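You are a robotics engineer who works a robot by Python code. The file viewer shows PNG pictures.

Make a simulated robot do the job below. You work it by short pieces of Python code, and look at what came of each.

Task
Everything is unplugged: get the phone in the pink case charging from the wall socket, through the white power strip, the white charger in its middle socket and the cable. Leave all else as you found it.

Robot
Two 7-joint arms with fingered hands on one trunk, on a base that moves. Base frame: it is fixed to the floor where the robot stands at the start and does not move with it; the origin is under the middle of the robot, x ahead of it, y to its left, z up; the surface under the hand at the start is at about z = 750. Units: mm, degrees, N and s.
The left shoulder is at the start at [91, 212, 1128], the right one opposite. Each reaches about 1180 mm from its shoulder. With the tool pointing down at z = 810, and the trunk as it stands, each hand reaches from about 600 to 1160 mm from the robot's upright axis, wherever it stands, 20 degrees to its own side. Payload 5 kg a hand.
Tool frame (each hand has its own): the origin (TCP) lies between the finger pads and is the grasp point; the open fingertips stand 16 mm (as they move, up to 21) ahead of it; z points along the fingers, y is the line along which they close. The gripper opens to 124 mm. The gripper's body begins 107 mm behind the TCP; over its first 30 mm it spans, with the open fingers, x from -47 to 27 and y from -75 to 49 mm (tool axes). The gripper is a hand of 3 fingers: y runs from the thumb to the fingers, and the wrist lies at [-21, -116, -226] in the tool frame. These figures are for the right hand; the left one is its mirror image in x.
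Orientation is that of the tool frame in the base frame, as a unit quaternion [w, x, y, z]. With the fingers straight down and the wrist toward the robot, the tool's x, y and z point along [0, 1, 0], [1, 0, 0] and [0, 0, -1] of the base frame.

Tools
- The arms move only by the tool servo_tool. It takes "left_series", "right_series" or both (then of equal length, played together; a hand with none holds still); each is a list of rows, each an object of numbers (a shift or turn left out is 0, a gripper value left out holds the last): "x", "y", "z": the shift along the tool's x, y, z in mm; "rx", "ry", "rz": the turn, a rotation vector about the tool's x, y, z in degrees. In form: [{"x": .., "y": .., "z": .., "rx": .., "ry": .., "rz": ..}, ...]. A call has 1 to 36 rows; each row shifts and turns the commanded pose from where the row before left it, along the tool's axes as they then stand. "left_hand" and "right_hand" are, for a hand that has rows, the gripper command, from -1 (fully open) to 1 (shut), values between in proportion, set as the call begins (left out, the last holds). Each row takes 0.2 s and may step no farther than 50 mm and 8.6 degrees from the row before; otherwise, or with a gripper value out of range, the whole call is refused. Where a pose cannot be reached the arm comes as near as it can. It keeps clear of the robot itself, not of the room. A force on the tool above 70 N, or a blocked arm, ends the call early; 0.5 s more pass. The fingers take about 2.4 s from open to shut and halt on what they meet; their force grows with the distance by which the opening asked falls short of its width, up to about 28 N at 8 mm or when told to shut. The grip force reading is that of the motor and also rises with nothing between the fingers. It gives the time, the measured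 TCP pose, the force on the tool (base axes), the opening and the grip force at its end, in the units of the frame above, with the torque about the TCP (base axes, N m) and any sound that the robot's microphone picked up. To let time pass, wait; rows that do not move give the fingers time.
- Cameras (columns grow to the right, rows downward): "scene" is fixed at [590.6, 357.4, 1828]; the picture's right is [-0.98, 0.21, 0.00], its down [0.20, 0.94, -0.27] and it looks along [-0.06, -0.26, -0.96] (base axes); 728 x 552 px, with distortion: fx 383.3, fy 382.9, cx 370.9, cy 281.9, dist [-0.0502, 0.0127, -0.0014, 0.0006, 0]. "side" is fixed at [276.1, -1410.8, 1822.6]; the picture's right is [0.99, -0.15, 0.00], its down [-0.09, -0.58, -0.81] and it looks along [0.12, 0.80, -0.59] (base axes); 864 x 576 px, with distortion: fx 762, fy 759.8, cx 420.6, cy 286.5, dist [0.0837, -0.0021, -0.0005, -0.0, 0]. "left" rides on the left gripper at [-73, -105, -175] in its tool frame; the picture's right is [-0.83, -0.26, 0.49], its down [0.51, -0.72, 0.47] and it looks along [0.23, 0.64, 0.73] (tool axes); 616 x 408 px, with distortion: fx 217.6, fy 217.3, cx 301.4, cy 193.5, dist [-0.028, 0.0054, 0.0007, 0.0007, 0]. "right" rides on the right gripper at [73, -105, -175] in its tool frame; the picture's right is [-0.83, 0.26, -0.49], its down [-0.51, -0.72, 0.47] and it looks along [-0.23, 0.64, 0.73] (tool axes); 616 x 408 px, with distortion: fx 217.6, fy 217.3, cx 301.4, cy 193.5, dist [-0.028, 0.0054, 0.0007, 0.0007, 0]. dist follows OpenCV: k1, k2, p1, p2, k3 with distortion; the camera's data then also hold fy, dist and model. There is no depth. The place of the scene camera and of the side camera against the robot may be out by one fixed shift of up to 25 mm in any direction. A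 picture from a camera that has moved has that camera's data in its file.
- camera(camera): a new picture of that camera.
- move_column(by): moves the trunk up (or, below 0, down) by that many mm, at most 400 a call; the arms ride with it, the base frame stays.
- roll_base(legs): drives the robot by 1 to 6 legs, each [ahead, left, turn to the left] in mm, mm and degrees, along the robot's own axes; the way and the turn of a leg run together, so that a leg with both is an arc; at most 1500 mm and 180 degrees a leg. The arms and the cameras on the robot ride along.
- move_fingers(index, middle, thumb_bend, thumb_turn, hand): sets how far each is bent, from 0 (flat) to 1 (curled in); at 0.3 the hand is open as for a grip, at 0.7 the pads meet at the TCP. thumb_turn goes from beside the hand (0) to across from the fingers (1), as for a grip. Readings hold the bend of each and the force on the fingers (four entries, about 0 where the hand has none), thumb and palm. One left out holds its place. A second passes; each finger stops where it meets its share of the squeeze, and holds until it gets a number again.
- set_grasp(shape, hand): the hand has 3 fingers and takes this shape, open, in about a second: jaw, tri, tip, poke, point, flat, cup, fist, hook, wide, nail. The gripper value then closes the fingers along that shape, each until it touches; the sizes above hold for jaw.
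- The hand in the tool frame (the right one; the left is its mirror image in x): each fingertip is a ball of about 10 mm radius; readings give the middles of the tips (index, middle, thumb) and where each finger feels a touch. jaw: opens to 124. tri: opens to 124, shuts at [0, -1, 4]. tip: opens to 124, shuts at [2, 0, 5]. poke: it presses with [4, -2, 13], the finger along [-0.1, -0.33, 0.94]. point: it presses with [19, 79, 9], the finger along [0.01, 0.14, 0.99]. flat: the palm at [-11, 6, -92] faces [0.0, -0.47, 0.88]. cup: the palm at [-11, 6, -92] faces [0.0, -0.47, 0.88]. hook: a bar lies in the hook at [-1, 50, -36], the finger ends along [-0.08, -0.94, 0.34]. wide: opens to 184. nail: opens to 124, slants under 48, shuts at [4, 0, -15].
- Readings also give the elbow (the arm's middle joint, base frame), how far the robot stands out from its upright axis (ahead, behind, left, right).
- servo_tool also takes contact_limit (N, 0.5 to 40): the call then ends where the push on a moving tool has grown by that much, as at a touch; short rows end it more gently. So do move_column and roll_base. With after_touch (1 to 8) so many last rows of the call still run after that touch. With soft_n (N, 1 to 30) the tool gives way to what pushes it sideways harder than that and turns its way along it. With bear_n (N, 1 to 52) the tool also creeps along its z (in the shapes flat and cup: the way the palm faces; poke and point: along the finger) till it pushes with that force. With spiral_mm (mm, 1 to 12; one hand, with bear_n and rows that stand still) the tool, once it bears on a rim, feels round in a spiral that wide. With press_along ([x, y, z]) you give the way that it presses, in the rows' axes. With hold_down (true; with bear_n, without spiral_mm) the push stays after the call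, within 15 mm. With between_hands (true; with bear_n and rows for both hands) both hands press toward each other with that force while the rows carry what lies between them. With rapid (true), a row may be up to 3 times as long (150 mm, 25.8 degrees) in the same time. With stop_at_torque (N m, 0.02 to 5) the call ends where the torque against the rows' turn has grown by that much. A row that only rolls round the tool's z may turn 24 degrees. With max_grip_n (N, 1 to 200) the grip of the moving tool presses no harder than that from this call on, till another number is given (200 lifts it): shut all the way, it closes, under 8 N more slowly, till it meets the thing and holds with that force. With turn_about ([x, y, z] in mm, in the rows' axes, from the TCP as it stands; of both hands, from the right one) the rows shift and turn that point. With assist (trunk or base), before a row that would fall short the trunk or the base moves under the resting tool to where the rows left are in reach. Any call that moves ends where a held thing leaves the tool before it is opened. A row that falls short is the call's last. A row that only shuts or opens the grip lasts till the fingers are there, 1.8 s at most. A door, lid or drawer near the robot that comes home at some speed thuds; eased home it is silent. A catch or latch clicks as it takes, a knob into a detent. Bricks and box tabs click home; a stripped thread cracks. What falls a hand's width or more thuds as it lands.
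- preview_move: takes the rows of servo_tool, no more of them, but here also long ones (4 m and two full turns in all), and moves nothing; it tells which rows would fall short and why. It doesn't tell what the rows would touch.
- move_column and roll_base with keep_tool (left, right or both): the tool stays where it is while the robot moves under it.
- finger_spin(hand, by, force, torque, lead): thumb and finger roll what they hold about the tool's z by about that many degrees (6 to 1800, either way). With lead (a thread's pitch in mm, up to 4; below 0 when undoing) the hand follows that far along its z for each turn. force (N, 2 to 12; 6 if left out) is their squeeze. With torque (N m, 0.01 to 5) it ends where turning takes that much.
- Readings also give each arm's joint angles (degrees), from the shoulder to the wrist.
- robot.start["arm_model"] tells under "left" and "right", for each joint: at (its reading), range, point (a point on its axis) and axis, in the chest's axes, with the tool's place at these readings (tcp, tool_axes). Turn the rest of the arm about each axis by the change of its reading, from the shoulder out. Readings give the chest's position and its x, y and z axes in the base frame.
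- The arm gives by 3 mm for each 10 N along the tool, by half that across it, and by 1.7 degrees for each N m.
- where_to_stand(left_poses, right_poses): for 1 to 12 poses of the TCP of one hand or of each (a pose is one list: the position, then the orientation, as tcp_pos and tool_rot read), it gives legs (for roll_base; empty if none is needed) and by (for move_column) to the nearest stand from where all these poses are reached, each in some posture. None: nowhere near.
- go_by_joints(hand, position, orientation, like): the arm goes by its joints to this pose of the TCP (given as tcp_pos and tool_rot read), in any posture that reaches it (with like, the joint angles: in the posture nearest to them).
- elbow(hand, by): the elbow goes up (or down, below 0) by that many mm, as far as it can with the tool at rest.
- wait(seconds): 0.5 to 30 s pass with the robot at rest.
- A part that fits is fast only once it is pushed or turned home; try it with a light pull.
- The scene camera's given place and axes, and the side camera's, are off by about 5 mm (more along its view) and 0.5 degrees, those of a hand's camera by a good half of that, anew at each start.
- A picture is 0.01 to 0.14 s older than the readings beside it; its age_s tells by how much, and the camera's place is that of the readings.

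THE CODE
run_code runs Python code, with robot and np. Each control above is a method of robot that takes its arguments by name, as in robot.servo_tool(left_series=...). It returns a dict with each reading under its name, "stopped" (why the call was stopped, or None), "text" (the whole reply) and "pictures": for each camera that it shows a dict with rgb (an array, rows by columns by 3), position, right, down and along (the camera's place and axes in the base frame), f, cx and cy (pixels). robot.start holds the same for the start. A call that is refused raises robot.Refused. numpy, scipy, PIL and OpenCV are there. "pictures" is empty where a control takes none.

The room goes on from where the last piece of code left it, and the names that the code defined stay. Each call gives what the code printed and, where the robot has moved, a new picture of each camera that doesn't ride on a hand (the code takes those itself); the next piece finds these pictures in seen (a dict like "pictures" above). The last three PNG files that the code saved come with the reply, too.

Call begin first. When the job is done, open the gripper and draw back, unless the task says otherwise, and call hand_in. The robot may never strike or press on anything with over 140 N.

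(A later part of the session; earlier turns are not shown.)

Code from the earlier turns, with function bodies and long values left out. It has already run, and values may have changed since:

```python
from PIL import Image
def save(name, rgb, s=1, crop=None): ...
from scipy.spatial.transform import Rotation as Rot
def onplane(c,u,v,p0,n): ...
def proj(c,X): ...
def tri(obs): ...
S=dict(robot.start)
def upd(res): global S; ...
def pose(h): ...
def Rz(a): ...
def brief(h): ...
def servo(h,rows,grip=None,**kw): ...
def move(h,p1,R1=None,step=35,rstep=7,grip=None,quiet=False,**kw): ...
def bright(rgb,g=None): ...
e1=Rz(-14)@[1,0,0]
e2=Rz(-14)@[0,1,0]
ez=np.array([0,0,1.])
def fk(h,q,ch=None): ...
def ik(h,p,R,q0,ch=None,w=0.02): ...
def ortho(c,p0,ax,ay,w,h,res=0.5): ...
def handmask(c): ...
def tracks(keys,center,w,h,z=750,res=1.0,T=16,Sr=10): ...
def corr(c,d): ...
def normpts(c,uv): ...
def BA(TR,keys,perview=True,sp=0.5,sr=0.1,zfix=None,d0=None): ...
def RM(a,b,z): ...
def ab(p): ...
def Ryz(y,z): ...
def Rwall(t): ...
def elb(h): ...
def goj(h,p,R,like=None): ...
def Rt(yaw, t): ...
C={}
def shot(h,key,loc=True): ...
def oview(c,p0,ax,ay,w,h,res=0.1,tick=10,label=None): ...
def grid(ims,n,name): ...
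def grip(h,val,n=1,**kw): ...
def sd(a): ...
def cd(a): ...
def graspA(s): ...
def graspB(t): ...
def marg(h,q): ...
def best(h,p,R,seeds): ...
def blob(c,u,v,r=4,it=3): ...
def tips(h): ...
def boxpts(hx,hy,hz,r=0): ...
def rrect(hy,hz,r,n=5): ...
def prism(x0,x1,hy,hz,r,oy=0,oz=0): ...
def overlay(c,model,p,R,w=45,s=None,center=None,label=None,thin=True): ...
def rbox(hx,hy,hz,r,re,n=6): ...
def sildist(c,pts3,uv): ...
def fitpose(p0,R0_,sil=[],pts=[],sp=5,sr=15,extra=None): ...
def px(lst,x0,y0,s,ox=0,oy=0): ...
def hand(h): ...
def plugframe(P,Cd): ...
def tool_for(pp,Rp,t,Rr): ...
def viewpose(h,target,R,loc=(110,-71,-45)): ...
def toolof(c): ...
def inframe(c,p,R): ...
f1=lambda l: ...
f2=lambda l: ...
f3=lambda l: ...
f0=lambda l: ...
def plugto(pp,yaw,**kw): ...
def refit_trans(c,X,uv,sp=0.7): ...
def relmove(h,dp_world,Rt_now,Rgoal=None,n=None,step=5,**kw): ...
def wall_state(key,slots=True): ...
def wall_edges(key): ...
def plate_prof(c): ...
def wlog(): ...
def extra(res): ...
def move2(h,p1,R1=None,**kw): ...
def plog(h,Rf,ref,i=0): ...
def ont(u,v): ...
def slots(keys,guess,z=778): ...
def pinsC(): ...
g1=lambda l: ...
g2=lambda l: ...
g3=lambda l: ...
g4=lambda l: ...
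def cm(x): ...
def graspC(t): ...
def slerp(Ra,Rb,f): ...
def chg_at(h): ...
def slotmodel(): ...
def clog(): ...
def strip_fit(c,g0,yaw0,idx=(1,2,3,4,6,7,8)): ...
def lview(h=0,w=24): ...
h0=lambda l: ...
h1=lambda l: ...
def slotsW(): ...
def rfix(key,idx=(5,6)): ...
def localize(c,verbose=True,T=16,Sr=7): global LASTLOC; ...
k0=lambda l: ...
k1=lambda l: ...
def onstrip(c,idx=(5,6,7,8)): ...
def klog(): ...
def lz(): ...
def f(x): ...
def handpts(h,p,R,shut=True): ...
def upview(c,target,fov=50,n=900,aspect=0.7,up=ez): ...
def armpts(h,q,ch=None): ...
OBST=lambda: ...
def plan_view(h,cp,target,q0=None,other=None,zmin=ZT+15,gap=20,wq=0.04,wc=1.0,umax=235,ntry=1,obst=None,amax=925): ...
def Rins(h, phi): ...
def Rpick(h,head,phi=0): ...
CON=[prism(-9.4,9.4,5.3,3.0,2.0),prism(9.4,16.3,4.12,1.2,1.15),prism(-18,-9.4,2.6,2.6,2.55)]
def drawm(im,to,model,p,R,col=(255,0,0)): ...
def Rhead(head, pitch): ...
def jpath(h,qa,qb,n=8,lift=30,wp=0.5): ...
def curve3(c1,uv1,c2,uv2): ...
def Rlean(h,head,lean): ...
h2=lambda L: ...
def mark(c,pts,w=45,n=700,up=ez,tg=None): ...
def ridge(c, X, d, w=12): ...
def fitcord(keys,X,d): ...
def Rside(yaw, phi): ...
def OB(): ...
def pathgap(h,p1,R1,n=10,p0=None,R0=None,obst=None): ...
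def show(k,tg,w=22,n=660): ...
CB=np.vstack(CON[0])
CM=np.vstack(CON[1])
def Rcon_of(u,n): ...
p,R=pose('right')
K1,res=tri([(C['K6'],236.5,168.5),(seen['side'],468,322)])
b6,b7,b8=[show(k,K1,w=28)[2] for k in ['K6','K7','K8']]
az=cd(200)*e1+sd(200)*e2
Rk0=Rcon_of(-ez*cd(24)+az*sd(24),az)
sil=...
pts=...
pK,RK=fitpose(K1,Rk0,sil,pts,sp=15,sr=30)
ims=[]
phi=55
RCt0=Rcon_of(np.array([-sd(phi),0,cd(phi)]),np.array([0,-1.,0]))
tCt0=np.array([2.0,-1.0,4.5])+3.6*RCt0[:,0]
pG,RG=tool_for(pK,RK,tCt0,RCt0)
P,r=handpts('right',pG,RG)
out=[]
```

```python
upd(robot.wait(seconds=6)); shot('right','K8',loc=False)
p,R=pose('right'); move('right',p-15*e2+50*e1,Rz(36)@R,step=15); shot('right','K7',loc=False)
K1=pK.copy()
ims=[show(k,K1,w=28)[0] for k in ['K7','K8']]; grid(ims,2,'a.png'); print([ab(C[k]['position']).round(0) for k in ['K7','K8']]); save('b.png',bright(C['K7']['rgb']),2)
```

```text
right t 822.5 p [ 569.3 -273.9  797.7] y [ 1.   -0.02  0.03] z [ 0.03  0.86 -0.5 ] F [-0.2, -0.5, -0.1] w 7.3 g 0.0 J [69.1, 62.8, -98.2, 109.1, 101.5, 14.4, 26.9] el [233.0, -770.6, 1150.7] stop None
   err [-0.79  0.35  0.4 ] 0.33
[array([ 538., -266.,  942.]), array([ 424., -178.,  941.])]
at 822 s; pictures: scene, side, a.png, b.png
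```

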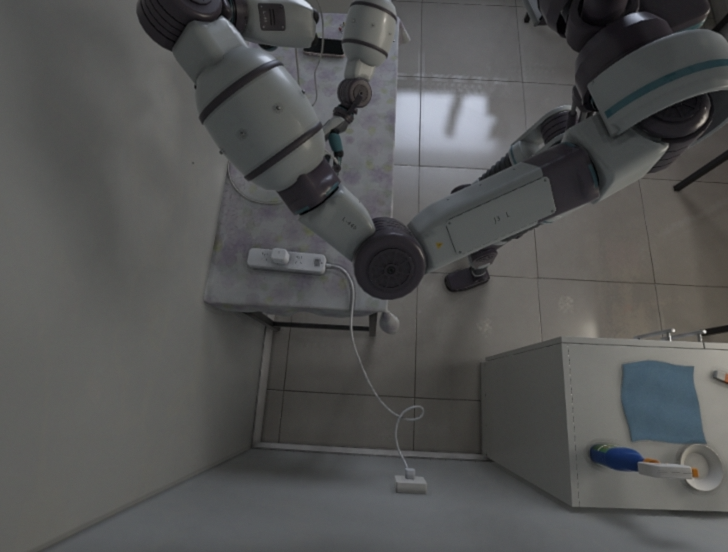

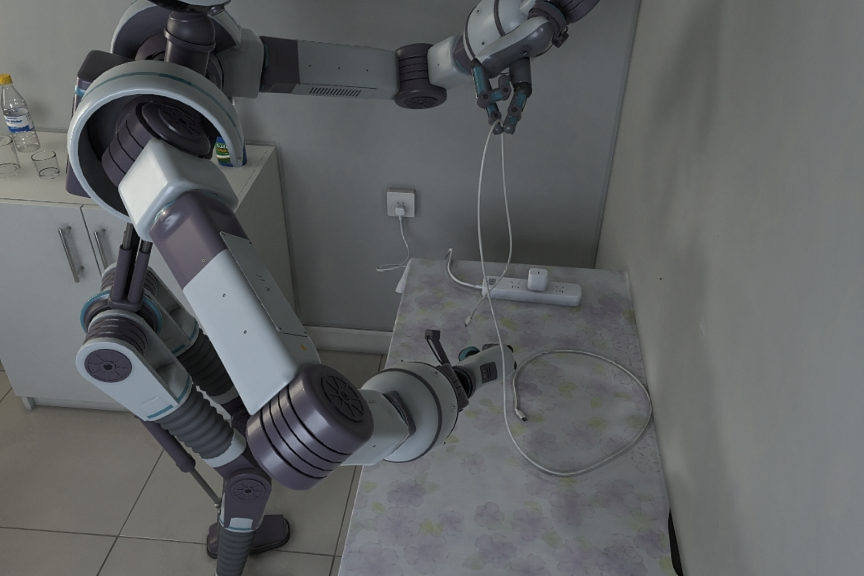

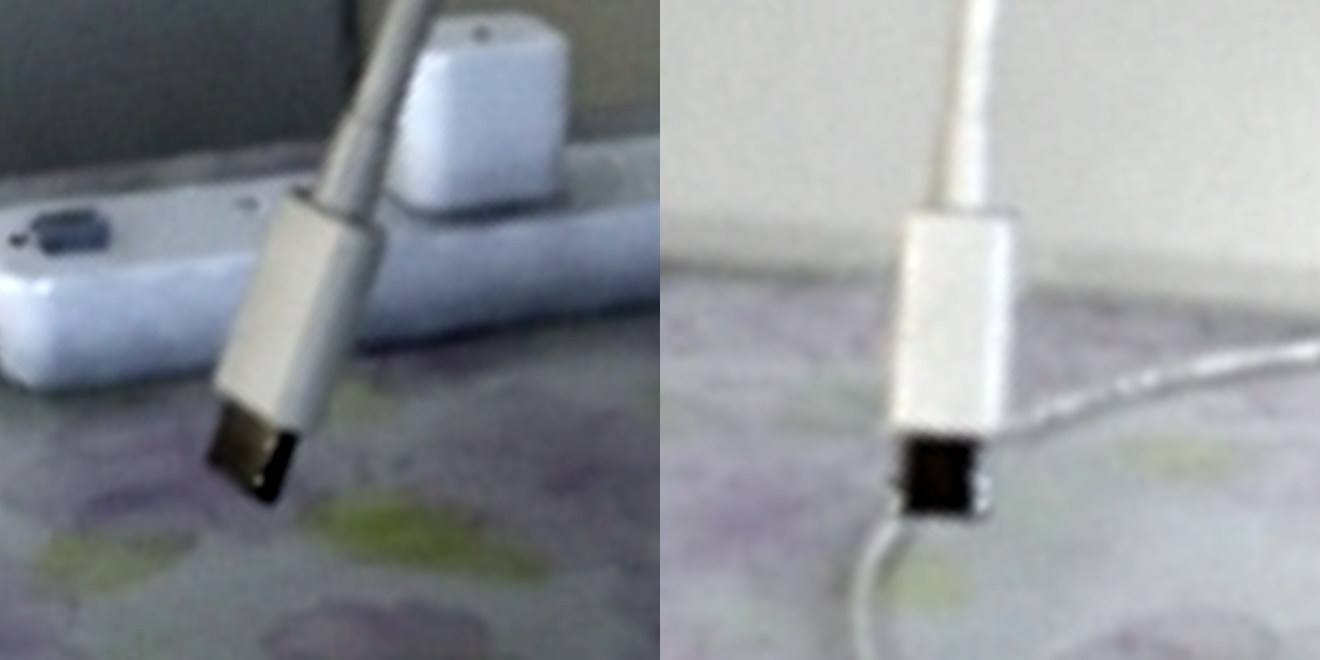

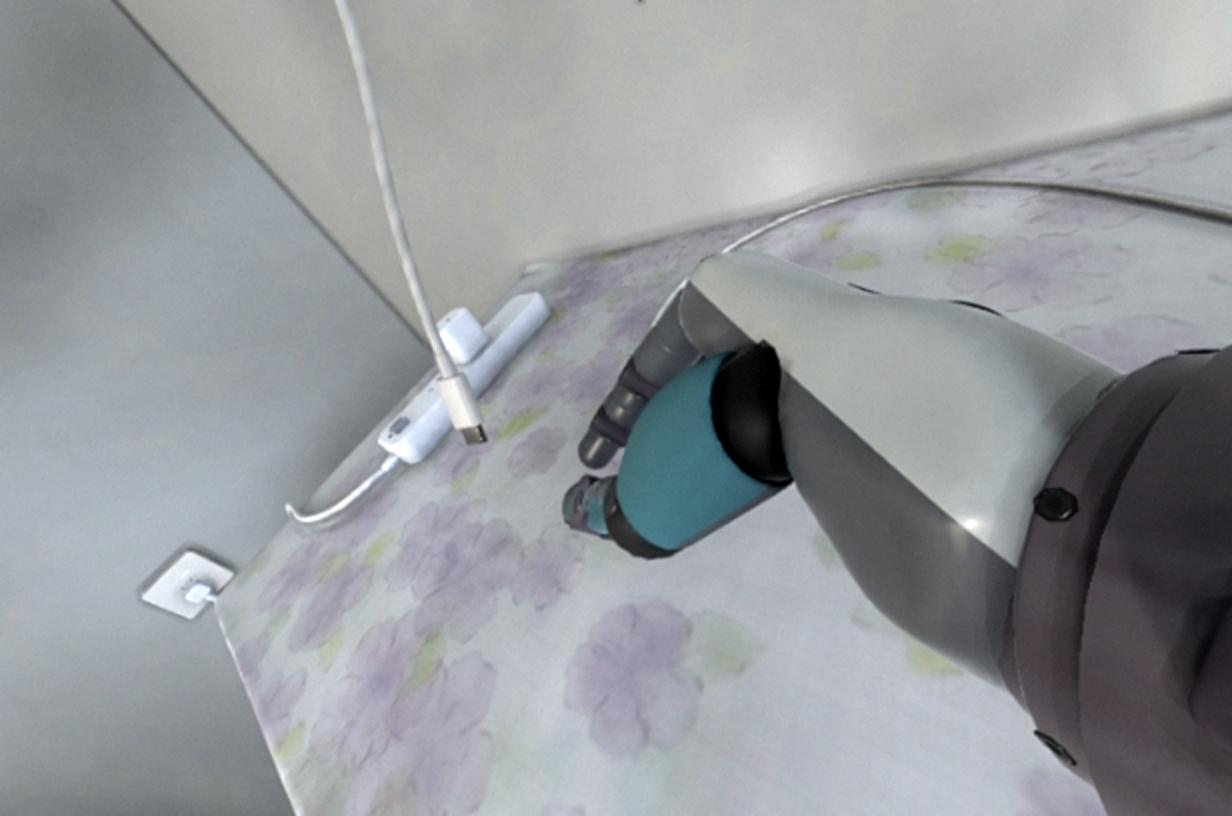

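```python
b7,b8=[show(k,K1,w=28)[2] for k in ['K7','K8']]
az=cd(195)*e1+sd(195)*e2; Rk0=Rcon_of(-ez*cd(24)+az*sd(24),az)
sil=[(C['K7'],CB,b7([(283,200),(248,295),(215,385),(384,238),(355,325),(318,418)])),(C['K7'],CM,b7([(208,452),(291,462),(270,504),(235,483)])),
     (C['K8'],CB,b8([(238,220),(234,320),(230,425),(355,220),(350,320),(345,425),(300,210)])),(C['K8'],CM,b8([(238,480),(334,480),(283,519)])),]
pts=[(C['K7'],(9.4,0,3),b7([(247,408)])),(C['K8'],(9.4,0,3),b8([(287,432)])),(C['K7'],(-9.4,0,3),b7([(318,213)])),(C['K8'],(-9.4,0,3),b8([(298,216)])),
     (C['K7'],(16.3,0,1.2),b7([(232,477)])),(C['K8'],(16.3,0,1.2),b8([(283,516)])),
     (C['K7'],(9.4,3.6,3),b7([(275,428)])),(C['K7'],(9.4,-3.6,3),b7([(218,389)])),(C['K7'],(-9.4,3.6,3),b7([(347,228)])),(C['K7'],(-9.4,-3.6,3),b7([(288,198)]))]
pK,RK=fitpose(K1,Rk0,sil,pts,sp=15,sr=30)
print(ab(pK)); print(np.round(np.c_[e1,e2,ez].T@RK,2))
ims=[]
for k in ['K7','K8']:
    im,to,_=show(k,K1,w=28); ims.append(drawm(im,to,CON,pK,RK))
grid(ims,2,'a.png')
pG,RG=tool_for(pK,RK,tCt0,RCt0); print(ab(pG)); print(np.round(np.c_[e1,e2,ez].T@RG,2)); print(best('right',pG,RG,[S['right_joint angles']]))
P,r=handpts('right',pG,RG); print(np.array([ab(x) for x in P]).round(0)[[0,4,6,9,10]])
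for q in [(480,220),(490,300),(503,360),(506,410)]:
    print([ab(onplane(seen['side'],*q,RM(0,b_,0),e2)).round(0) for b_ in (-180,-240,-300)])
```

```text
fit d [-0.4  -3.24  0.45] rot [-7.96  2.13 -4.42] sd [0.21 0.22 0.17 2.43 1.25 0.94] rms 1.07
[ 591.91 -130.92  878.36]
[[-0.38  0.35 -0.85]
 [-0.02 -0.93 -0.37]
 [-0.92 -0.12  0.36]]
[ 596.2  -134.95  881.59]
[[ 0.11  0.85 -0.51]
 [ 0.55  0.37  0.75]
 [ 0.83 -0.36 -0.43]]
(np.float64(30.798346402680863), array([ 78.09,  67.14, -93.75, 113.2 , 115.88, -17.25,  32.67]))
[[ 596. -135.  882.]
 [ 661. -177.  895.]
 [ 646. -215.  916.]
 [ 609. -359. 1003.]
 [ 603. -265. 1055.]]
[array([ 604., -180., 1154.]), array([ 604., -240., 1190.]), array([ 604., -300., 1225.])]
[array([ 630., -180.,  985.]), array([ 629., -240., 1030.]), array([ 628., -300., 1075.])]
[array([ 662., -180.,  842.]), array([ 659., -240.,  895.]), array([ 657., -300.,  947.])]
[array([ 677., -180.,  708.]), array([ 673., -240.,  768.]), array([ 669., -300.,  828.])]
at 822 s; pictures: a.png
```

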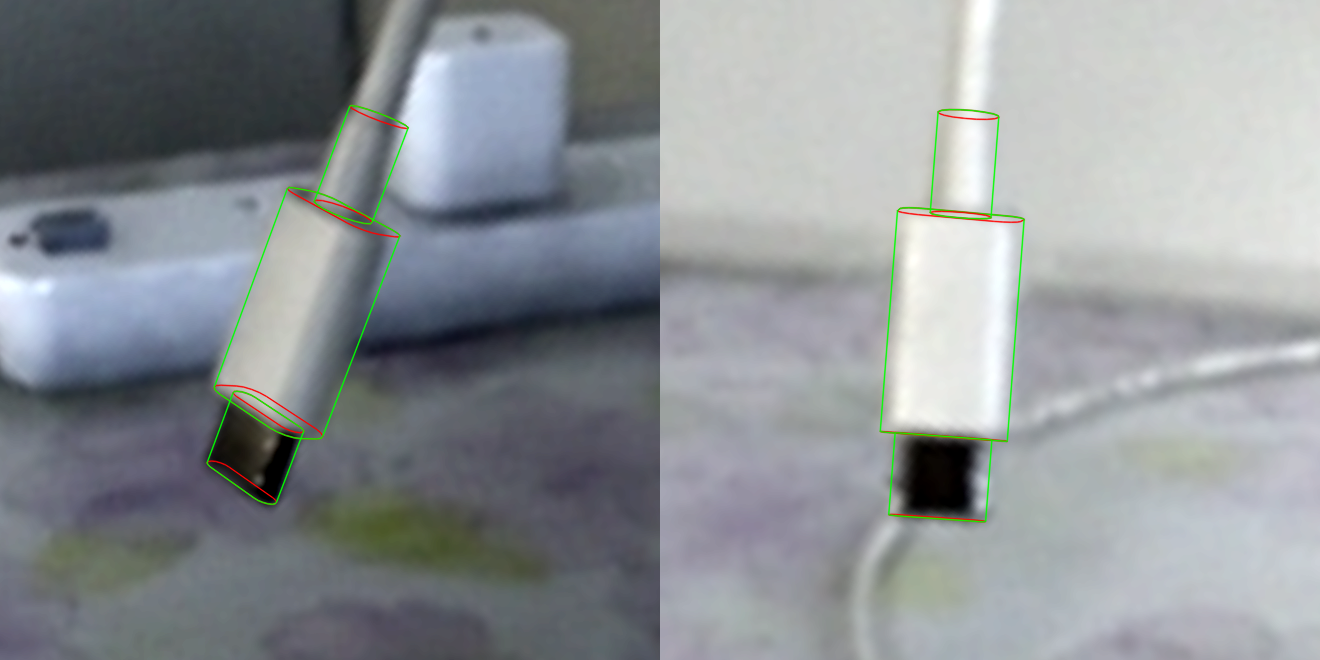

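```python
RKg=RK@Rot.from_rotvec([np.radians(8),0,0]).as_matrix(); print(np.round(np.c_[e1,e2,ez].T@RKg,2))
pG,RG=tool_for(pK,RKg,tCt0,RCt0)
p,R=pose('right'); move('right',RM(570,-190,820),R,quiet=True)
grip('right',0.5,3,max_grip_n=8); print(S['right_fingertips'])
move('right',pG-50*RG[:,2],RG,step=15,rstep=5); c=shot('right','K9',loc=False)
im,to,_=show('K9',pK,w=28); im=drawm(im,to,CON,pK,RK); Image.fromarray(im).save('a.png'); save('b.png',bright(c['rgb']),2)
```

```text
[[-0.38  0.23 -0.89]
 [-0.02 -0.97 -0.24]
 [-0.92 -0.07  0.38]]
[[0.7, 24.8, 6.2], [-12.6, -4.3, -56.2], [-0.1, -26.3, 3.5]]
right t 827.1 p [ 555.4 -316.4  906.2] y [ 0.93  0.02 -0.38] z [-0.2   0.86 -0.47] F [-0.3, 0.5, 0.1] w 28.0 g 0.0 J [107.9, 69.2, -126.7, 116.9, 122.9, -6.7, 34.8] el [243.7, -798.2, 1288.4] stop None
   err [-0.08  1.9   0.88] 0.3
at 827 s; pictures: scene, side, a.png, b.png
```

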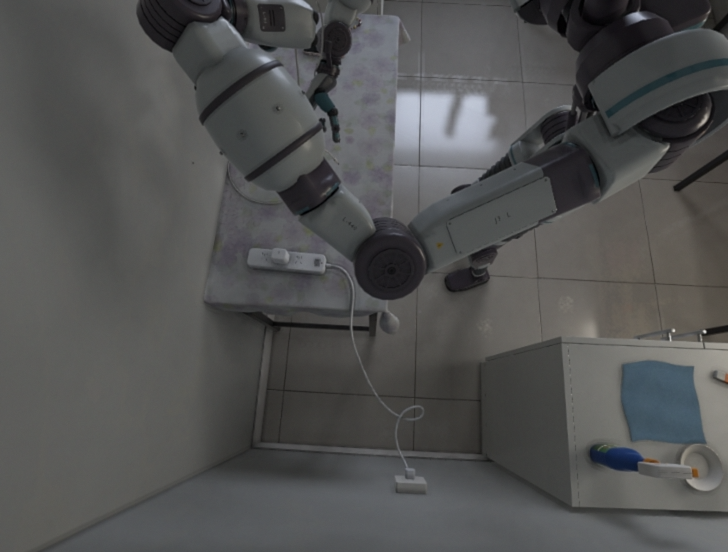

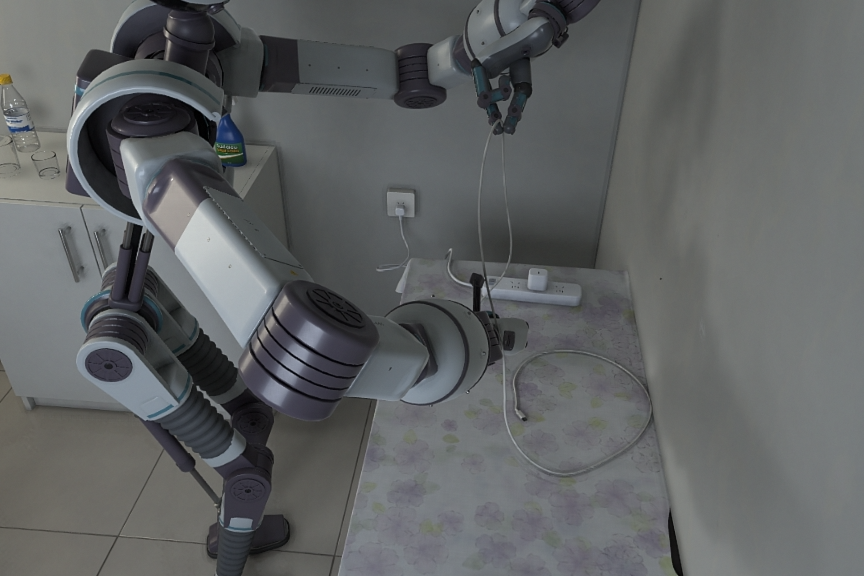

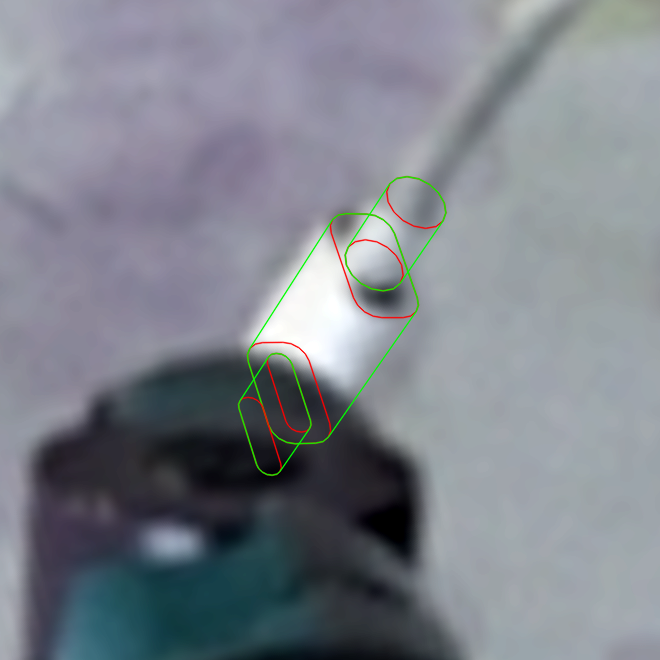

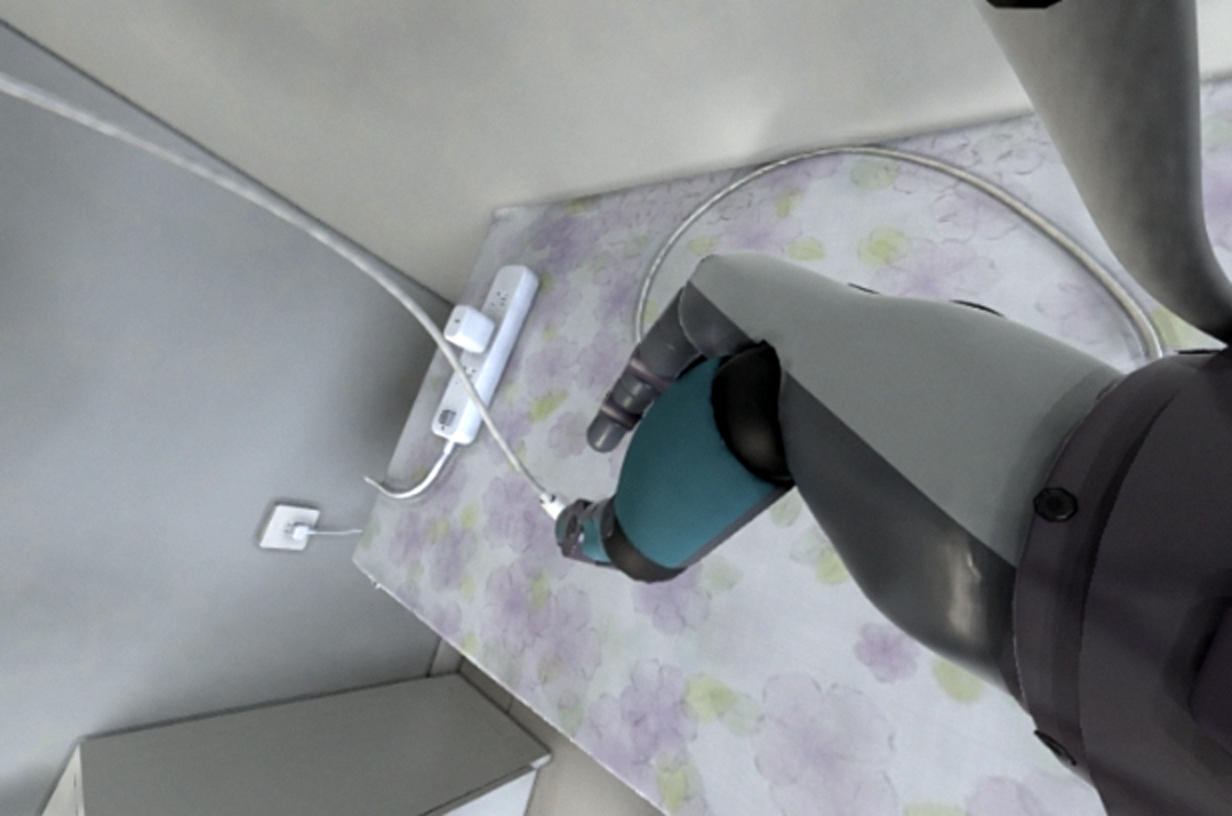

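```python
pG=pG-RG@np.array([0.6,0,0])
move2('right',pG,RG,step=10); upd(robot.wait(seconds=1.0)); c=shot('right','K10',loc=False); p,R=toolof(c); print('conn in tool',R.T@(pK-p),'want',tCt0+[0.6,0,0]); p,R=pose('right'); print(R.T@(pK-p))
im,to,_=show('K10',pK,w=28); im=drawm(im,to,CON,pK,RK)
cl=shot('left','K10l',loc=False); im2,to,_=upview(cl,pK,50,n=660,aspect=1.0,up=e1); im2=drawm(im2,to,CON,pK,RK); grid([im,im2],2,'a.png')
```

```text
right t 829.1 p [ 544.  -275.3  878.9] y [ 0.93  0.01 -0.38] z [-0.21  0.86 -0.47] F [0.6, 0.0, -0.4] w 28.0 g 0.1 J [112.9, 60.6, -138.0, 117.6, 122.2, 4.0, 38.7] el [304.2, -766.6, 1305.1] stop None
   err [-1.04  0.37 -2.45]
conn in tool [ 0.81 -1.77  5.54] want [-0.35 -1.    6.56]
[ 2.19 -1.69  6.15]
at 830 s; pictures: scene, side, a.png
```

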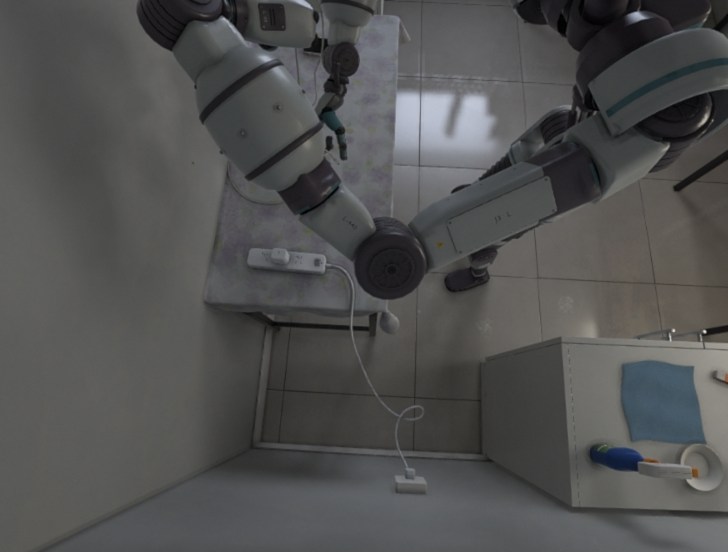

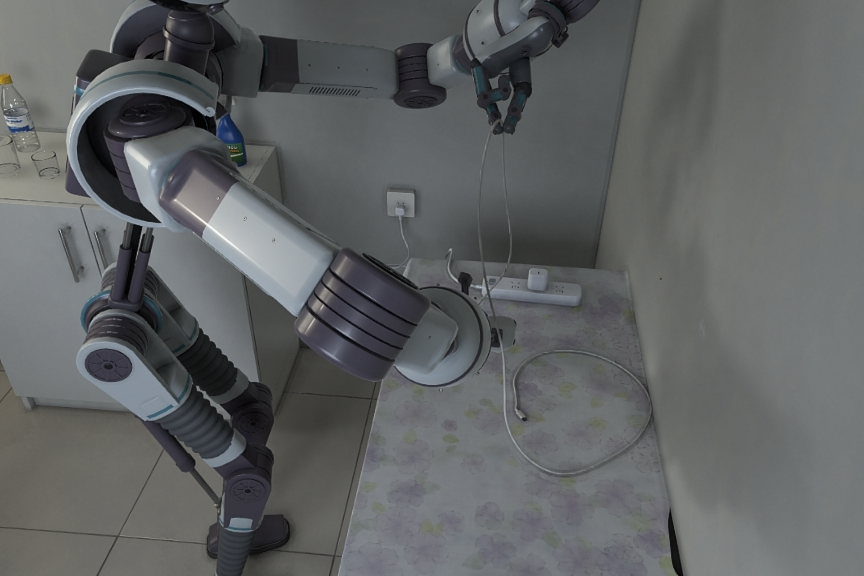

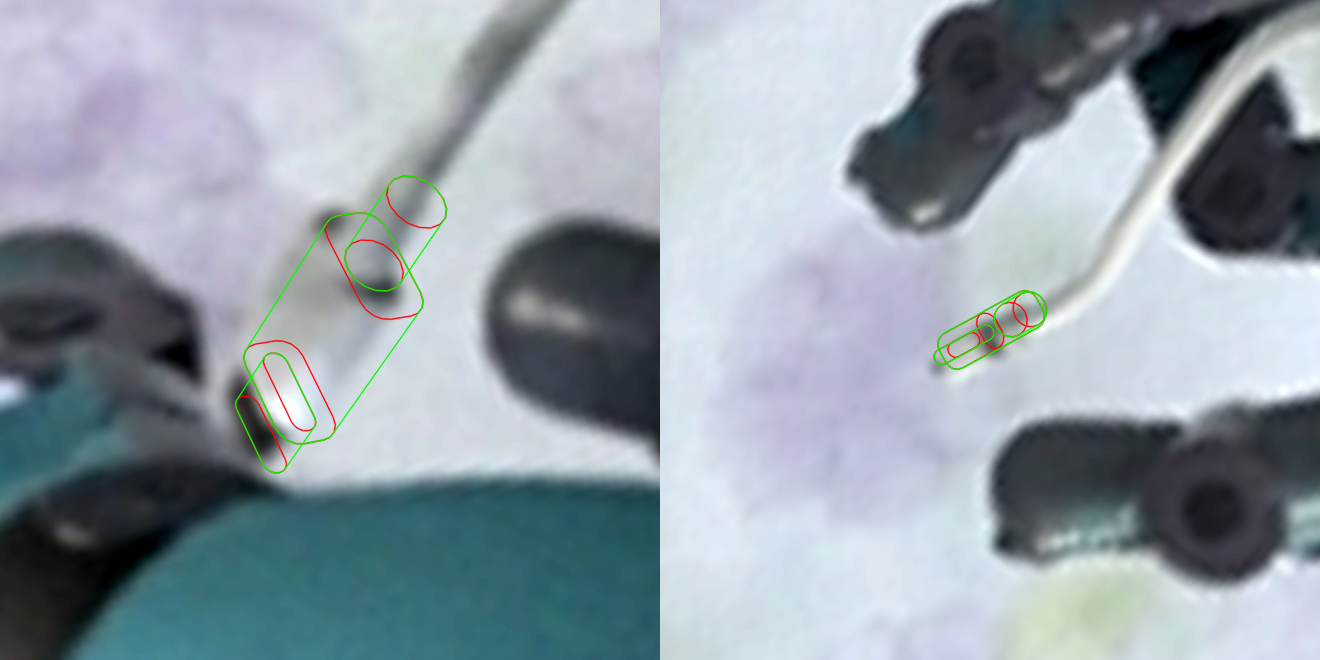

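```python
servo('right',[{'x':1.3,'y':-0.4},{'x':1.2,'y':-0.4}]); upd(robot.wait(seconds=0.5))
c=shot('right','K11',loc=False); p,R=toolof(c); print('conn in tool',R.T@(pK-p))
im0,to,_=show('K11',pK,w=28); im0=drawm(im0,to,CON,pK,RK)
grip('right',0.8,4); c=shot('right','K11',loc=False); im1,to,_=show('K11',pK,w=28); im1=drawm(im1,to,CON,pK,RK); print(S['right_fingertips'])
grip('right',1.0,7,max_grip_n=7); brief('right'); print(S['right_finger forces'],S['right_touch'],S['right_fingertips'])
c=shot('right','K12',loc=False); im2,to,_=show('K12',pK,w=28); im2=drawm(im2,to,CON,pK,RK)
cl=shot('left','K12l',loc=False); im3,to,_=upview(cl,pK,50,n=660,aspect=1.0,up=e1); grid([im0,im1,im2,im3],2,'a.png')
```

```text
conn in tool [-0.99 -1.91  5.66]
[[3.3, 15.8, 5.1], [-12.6, -4.3, -56.2], [-1.0, -16.2, 4.4]]
right t 834.9 p [ 546.2 -275.1  882.1] y [ 0.93  0.01 -0.38] z [-0.21  0.86 -0.47] F [-0.3, -0.8, 1.1] w 1.8 g 6.9 J [113.7, 60.4, -138.6, 117.8, 122.6, 4.2, 38.8] el [305.7, -764.4, 1312.1] stop None
[6.5, 0.0, 0.0, 0.1, 6.5, 0.1] [[1.6, 3.0, 3.8], None, [1.6, -2.8, 4.0]] [[3.0, 10.3, 5.6], [-12.7, -3.1, -71.1], [0.2, -11.7, 4.5]]
at 835 s; pictures: scene, side, a.png
```

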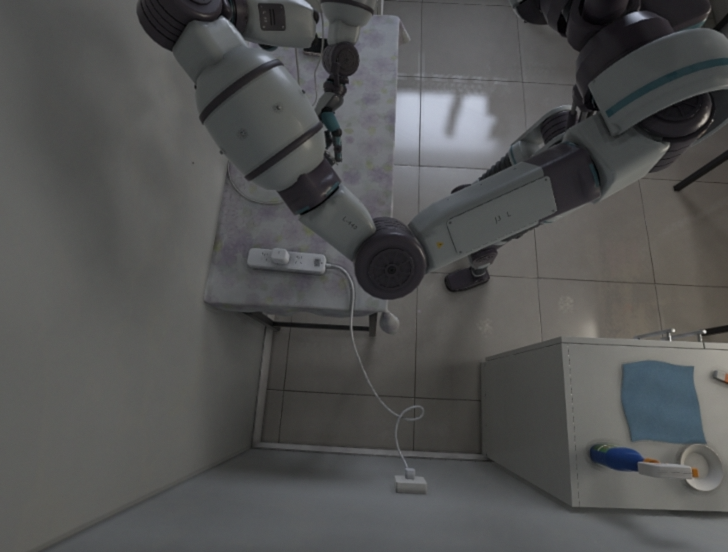

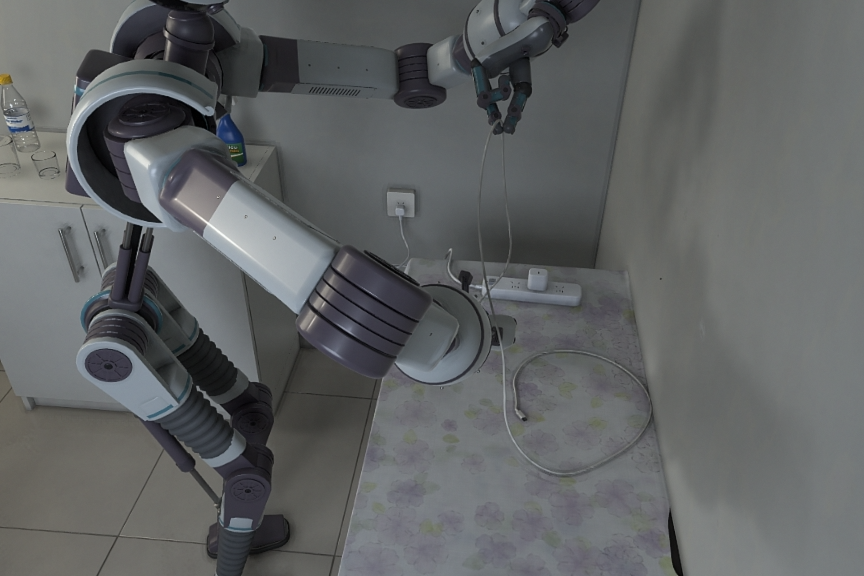

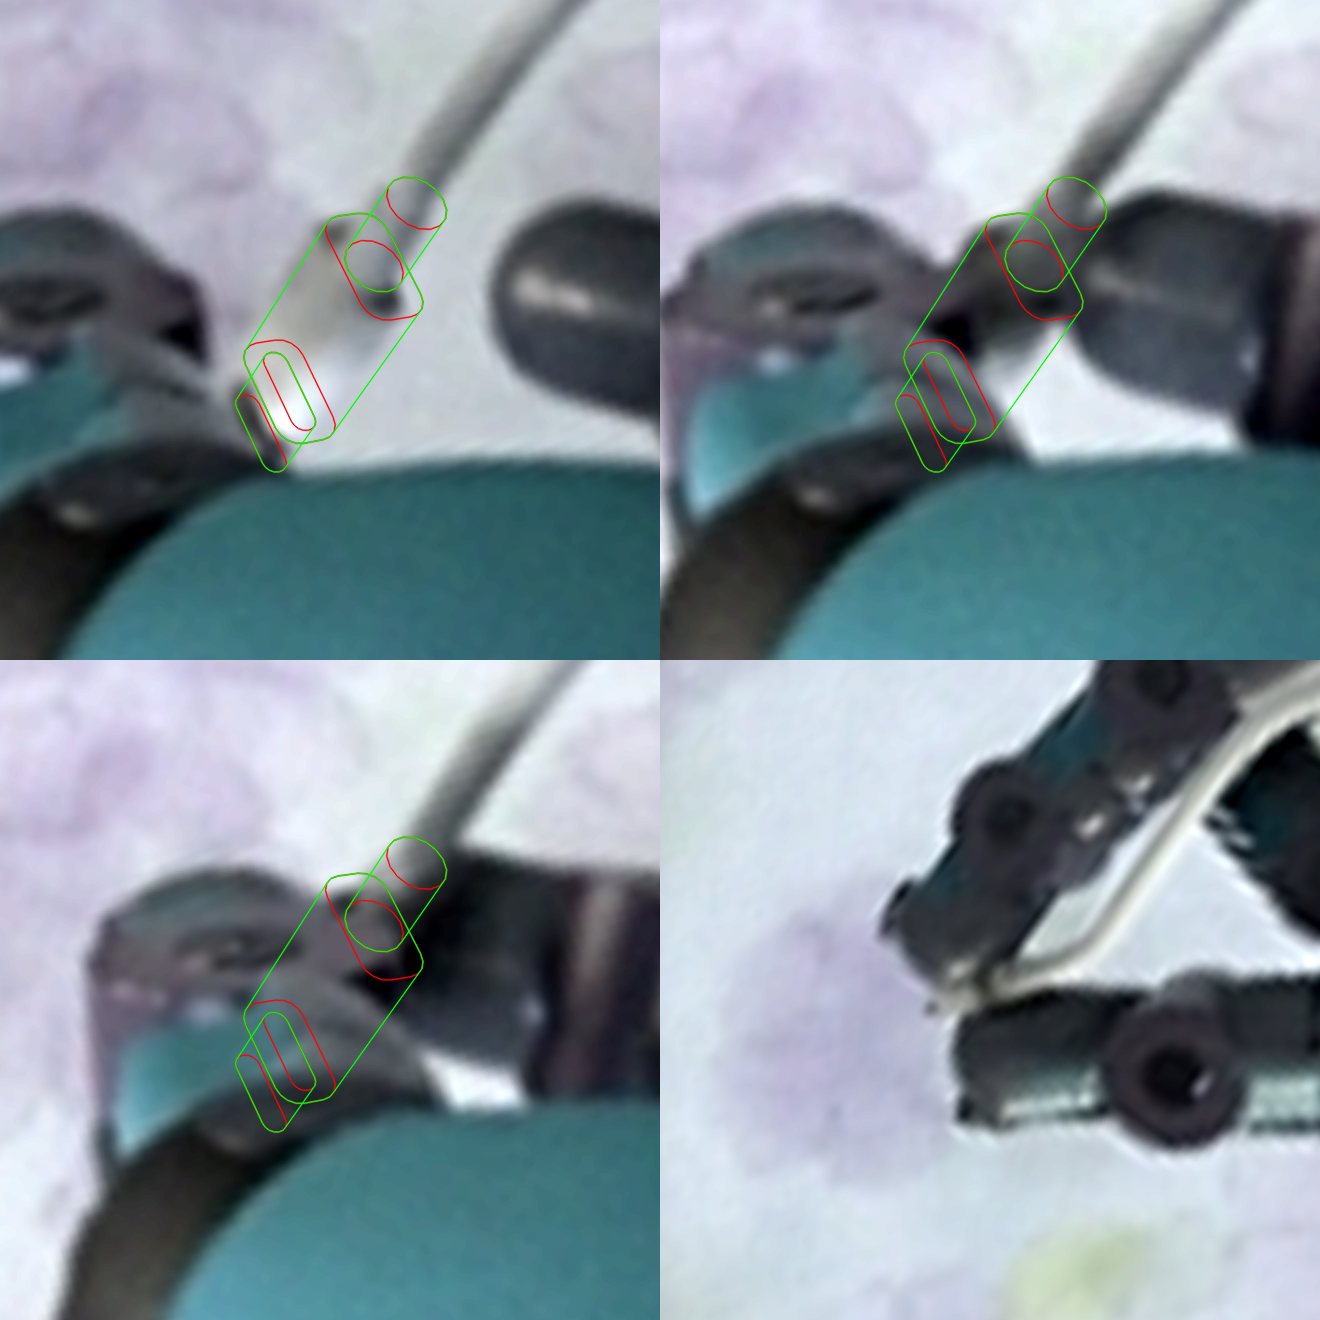

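```python
grip('right',1.0,3,max_grip_n=14); print(S['right_finger forces'],S['right_touch'],S['right_fingertips'])
WP=[(RM(720,-100,1150),Rlean('left',-50,40)),(RM(820,-80,950),Rlean('left',-30,35)),(RM(860,-90,800),Rlean('left',-25,30))]
q=S['left_joint angles']; pp=pose('left')
for p_,R_ in WP:
    m,q=best('left',p_,R_,[q]); print(m,q.round(0),ab(fk('left',q)[2][3]).round(0)); pathgap('left',p_,R_,p0=pp[0],R0=pp[1]); pp=(p_,R_)
move('left',*WP[0],step=15,rstep=4); print(S['right_finger forces'],S['right_touch'])
```

```text
[13.4, 0.0, 0.0, 0.1, 13.2, 0.0] [[1.5, 2.8, 3.7], None, [0.7, -3.5, 3.8]] [[3.8, 8.9, 5.0], [-12.7, -3.1, -71.1], [-0.6, -10.2, 2.6]]
31.18675434694792 [  85.   21.  -52.   91.  107.  -84. -103.] [ 409.  320. 1150.]
path gap 168 zmin 1128 amax 780 rot 35
41.10118644529881 [  78.   18.  -59.   76.   94.  -69. -103.] [ 396.  287. 1088.]
path gap 127 zmin 928 amax 842 rot 21
31.74155437659477 [  74.    9.  -61.   55.   92.  -64. -112.] [ 412.  211. 1057.]
path gap 81 zmin 778 amax 882 rot 7
left t 838.6 p [ 673.9 -272.1 1150.6] y [-0.9  -0.44 -0.  ] z [ 0.28 -0.58 -0.77] F [0.5, 0.2, 0.0] w 0.0 g 9.6 J [85.8, 21.6, -52.7, 91.3, 108.0, -83.6, -103.2] el [473.6, 209.0, 1152.3] stop None
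   err [-0.52 -0.89  0.6 ] 0.22
[12.9, 0.0, 0.0, 0.0, 12.8, 0.0] [[2.4, 3.2, 4.0], None, [2.4, -2.8, 4.1]]
at 839 s; pictures: scene, side
```

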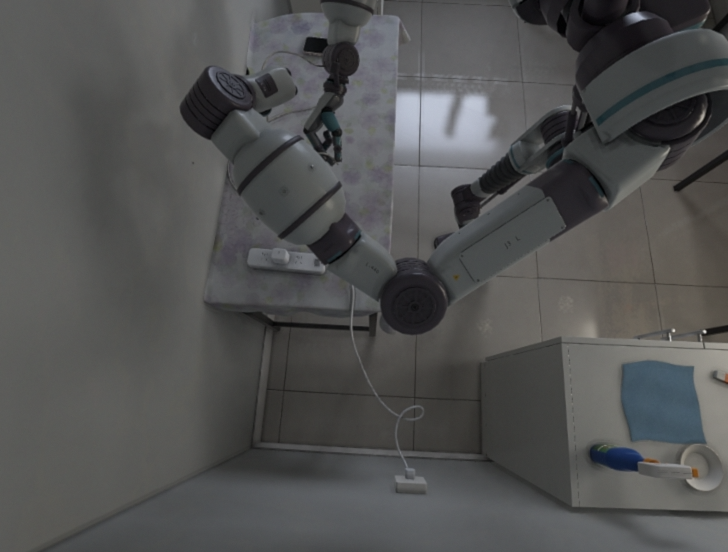

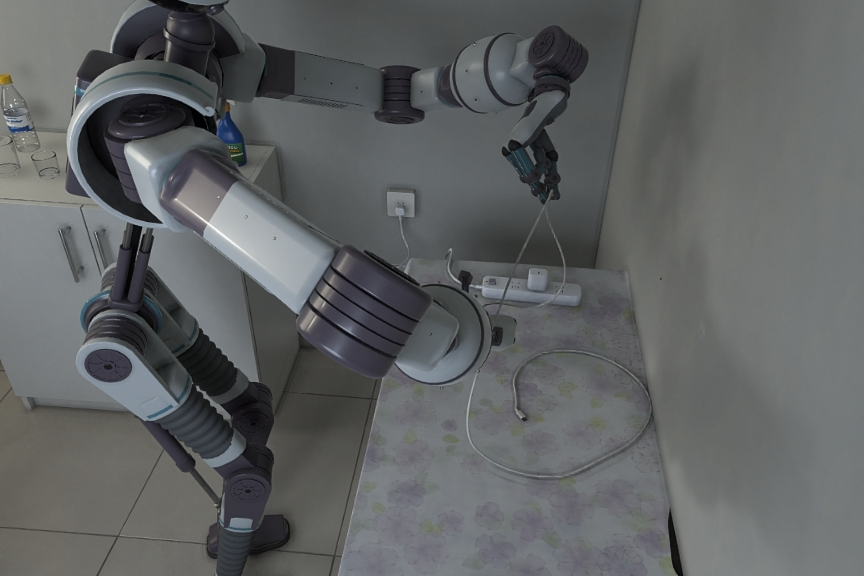

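```python
move('left',*WP[1],step=15,rstep=4); print(S['right_finger forces'],S['right_touch'])
c=shot('left','K13',loc=False); save('a.png',bright(c['rgb']),2)
c=shot('right','K14',loc=False); save('b.png',bright(c['rgb']),2)
```

```text
left t 845.1 p [ 777.7 -277.5  949.8] y [-0.7  -0.72  0.  ] z [ 0.41 -0.41 -0.82] F [0.5, 0.2, -1.0] w 0.0 g 9.6 J [77.4, 18.0, -58.0, 76.1, 94.1, -69.3, -103.9] el [449.3, 179.6, 1087.2] stop None
   err [ 1.41 -1.5  -0.2 ] 0.46
[12.6, 0.0, 0.1, 0.0, 12.6, 0.1] [[2.3, 2.8, 4.4], None, [1.2, -2.9, 4.1]]
at 845 s; pictures: scene, side, a.png, b.png
```

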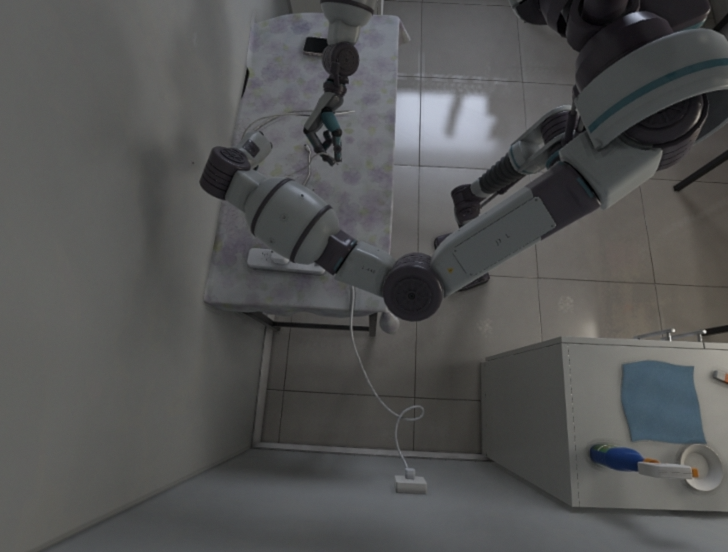

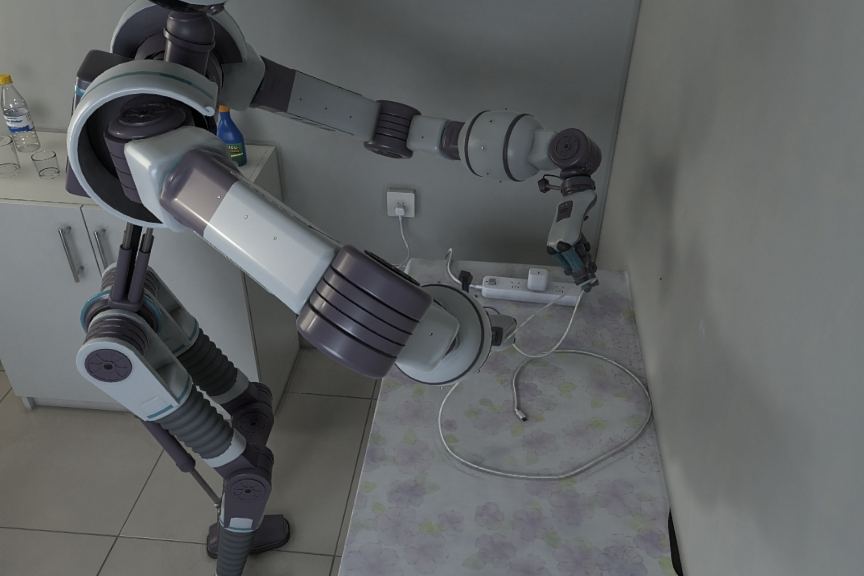

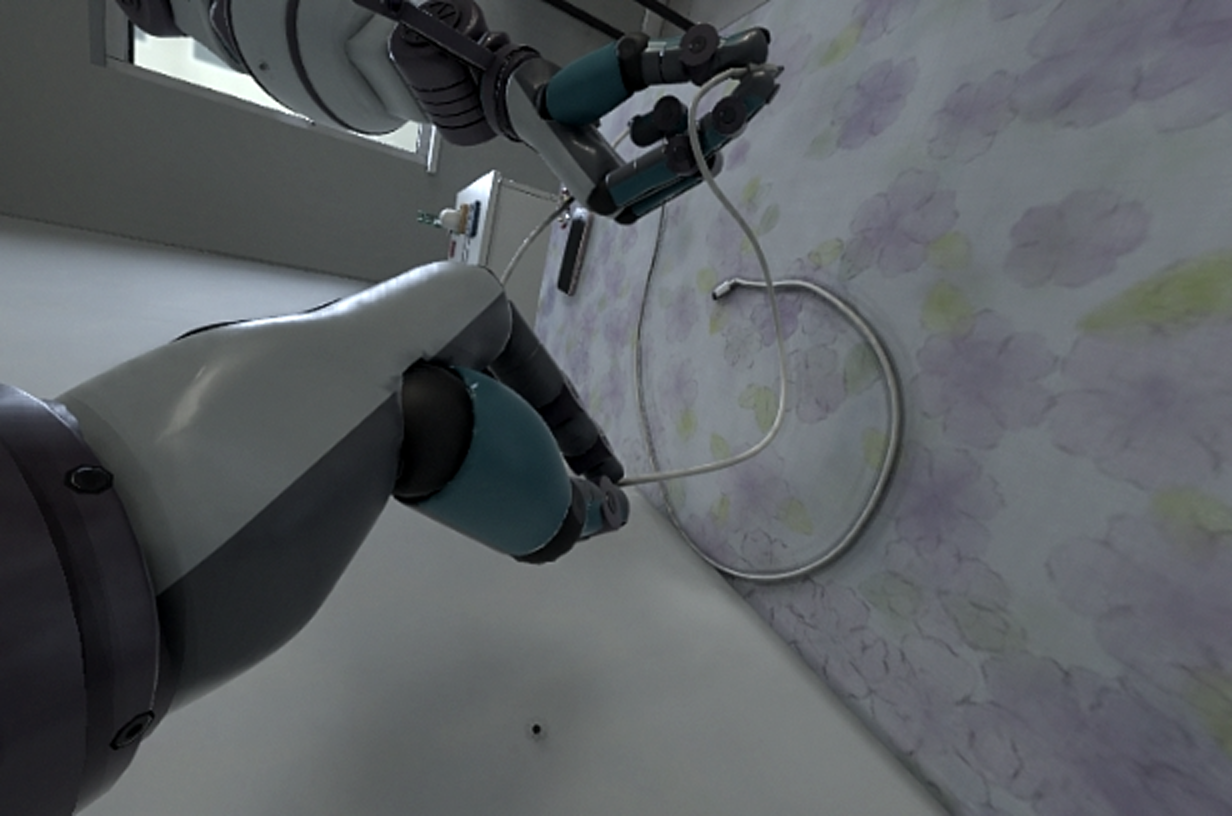

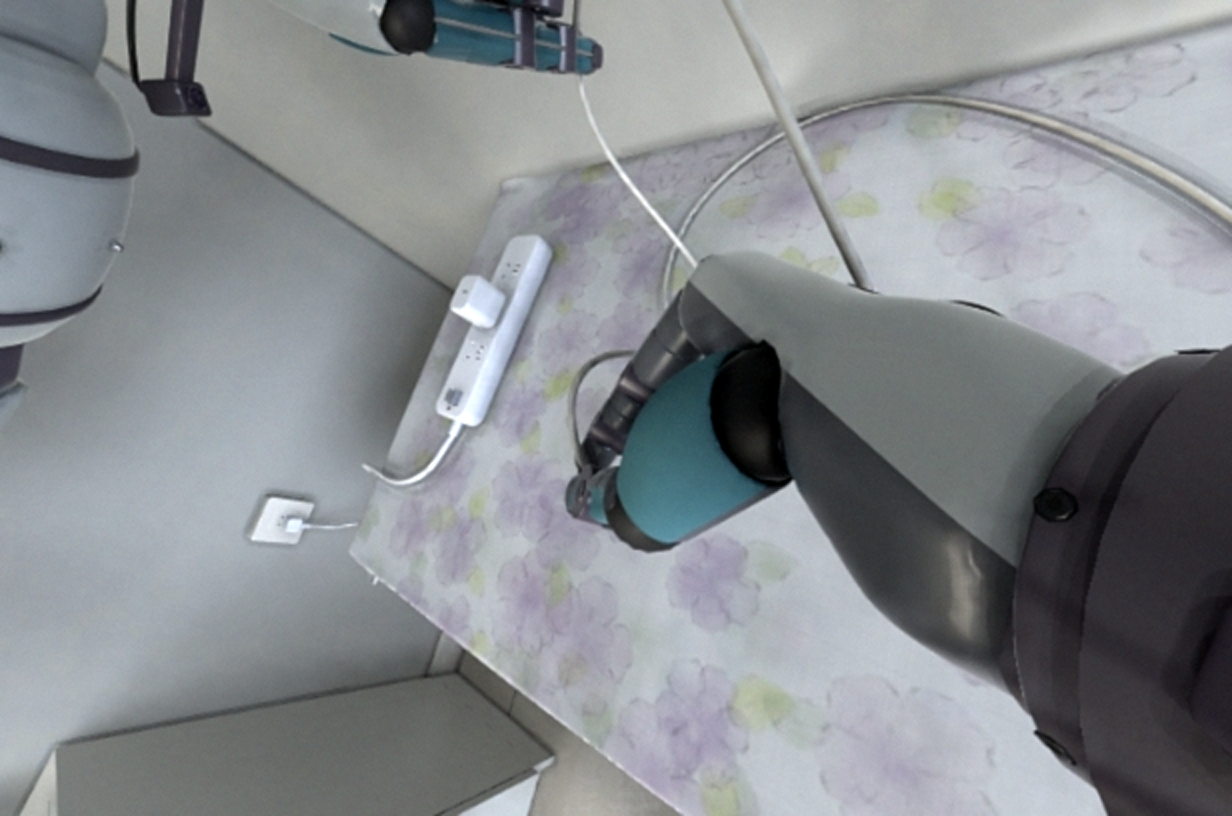

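```python
Rl=Rlean('left',-5,25); pl=RM(835,10,785); print(best('left',pl,Rl,[S['left_joint angles']])); pathgap('left',pl,Rl)
move('left',RM(830,0,880),Rl,step=15,rstep=4,quiet=True); move('left',pl,Rl,step=12); print(S['right_finger forces'],S['right_touch'])
grip('left',0.4,4); p,R=pose('left'); move('left',p+40*ez-15*e1,R,step=10,quiet=True); move('left',RM(780,60,950),Rl)
c=shot('left','K13',loc=False); save('a.png',bright(c['rgb']),2); print(S['right_finger forces'],S['right_touch'])
```

```text
(np.float64(42.78927495304786), array([ 70.35,  19.79, -60.35,  67.52,  84.22, -56.55, -89.43]))
path gap 47 zmin 763 amax 857 rot 27
left t 849.5 p [ 811.3 -192.9  786.4] y [-0.33 -0.95 -0.  ] z [ 0.4  -0.14 -0.91] F [-0.2, -0.5, 0.4] w 0.0 g 9.6 J [70.6, 20.0, -60.8, 67.7, 84.4, -56.6, -89.2] el [421.2, 197.2, 1040.4] stop None
   err [-1.32 -0.6   1.4 ] 0.1
[13.5, 0.0, 0.1, 0.0, 13.6, 0.0] [[3.2, 3.5, 5.0], None, [1.1, -2.6, 5.7]]
left t 854.1 p [ 772.8 -130.5  949.8] y [-0.33 -0.95  0.  ] z [ 0.4  -0.14 -0.91] F [-0.6, 0.2, -0.2] w 37.0 g 0.0 J [76.2, 32.7, -58.2, 88.8, 87.3, -64.1, -75.5] el [409.1, 296.9, 1100.4] stop None
   err [ 1.45 -0.02 -0.2 ] 0.16
[13.6, 0.0, 0.0, 0.1, 13.5, 0.0] [[1.7, 3.6, 4.2], None, [1.0, -3.2, 5.6]]
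at 854 s; pictures: scene, side, a.png
```

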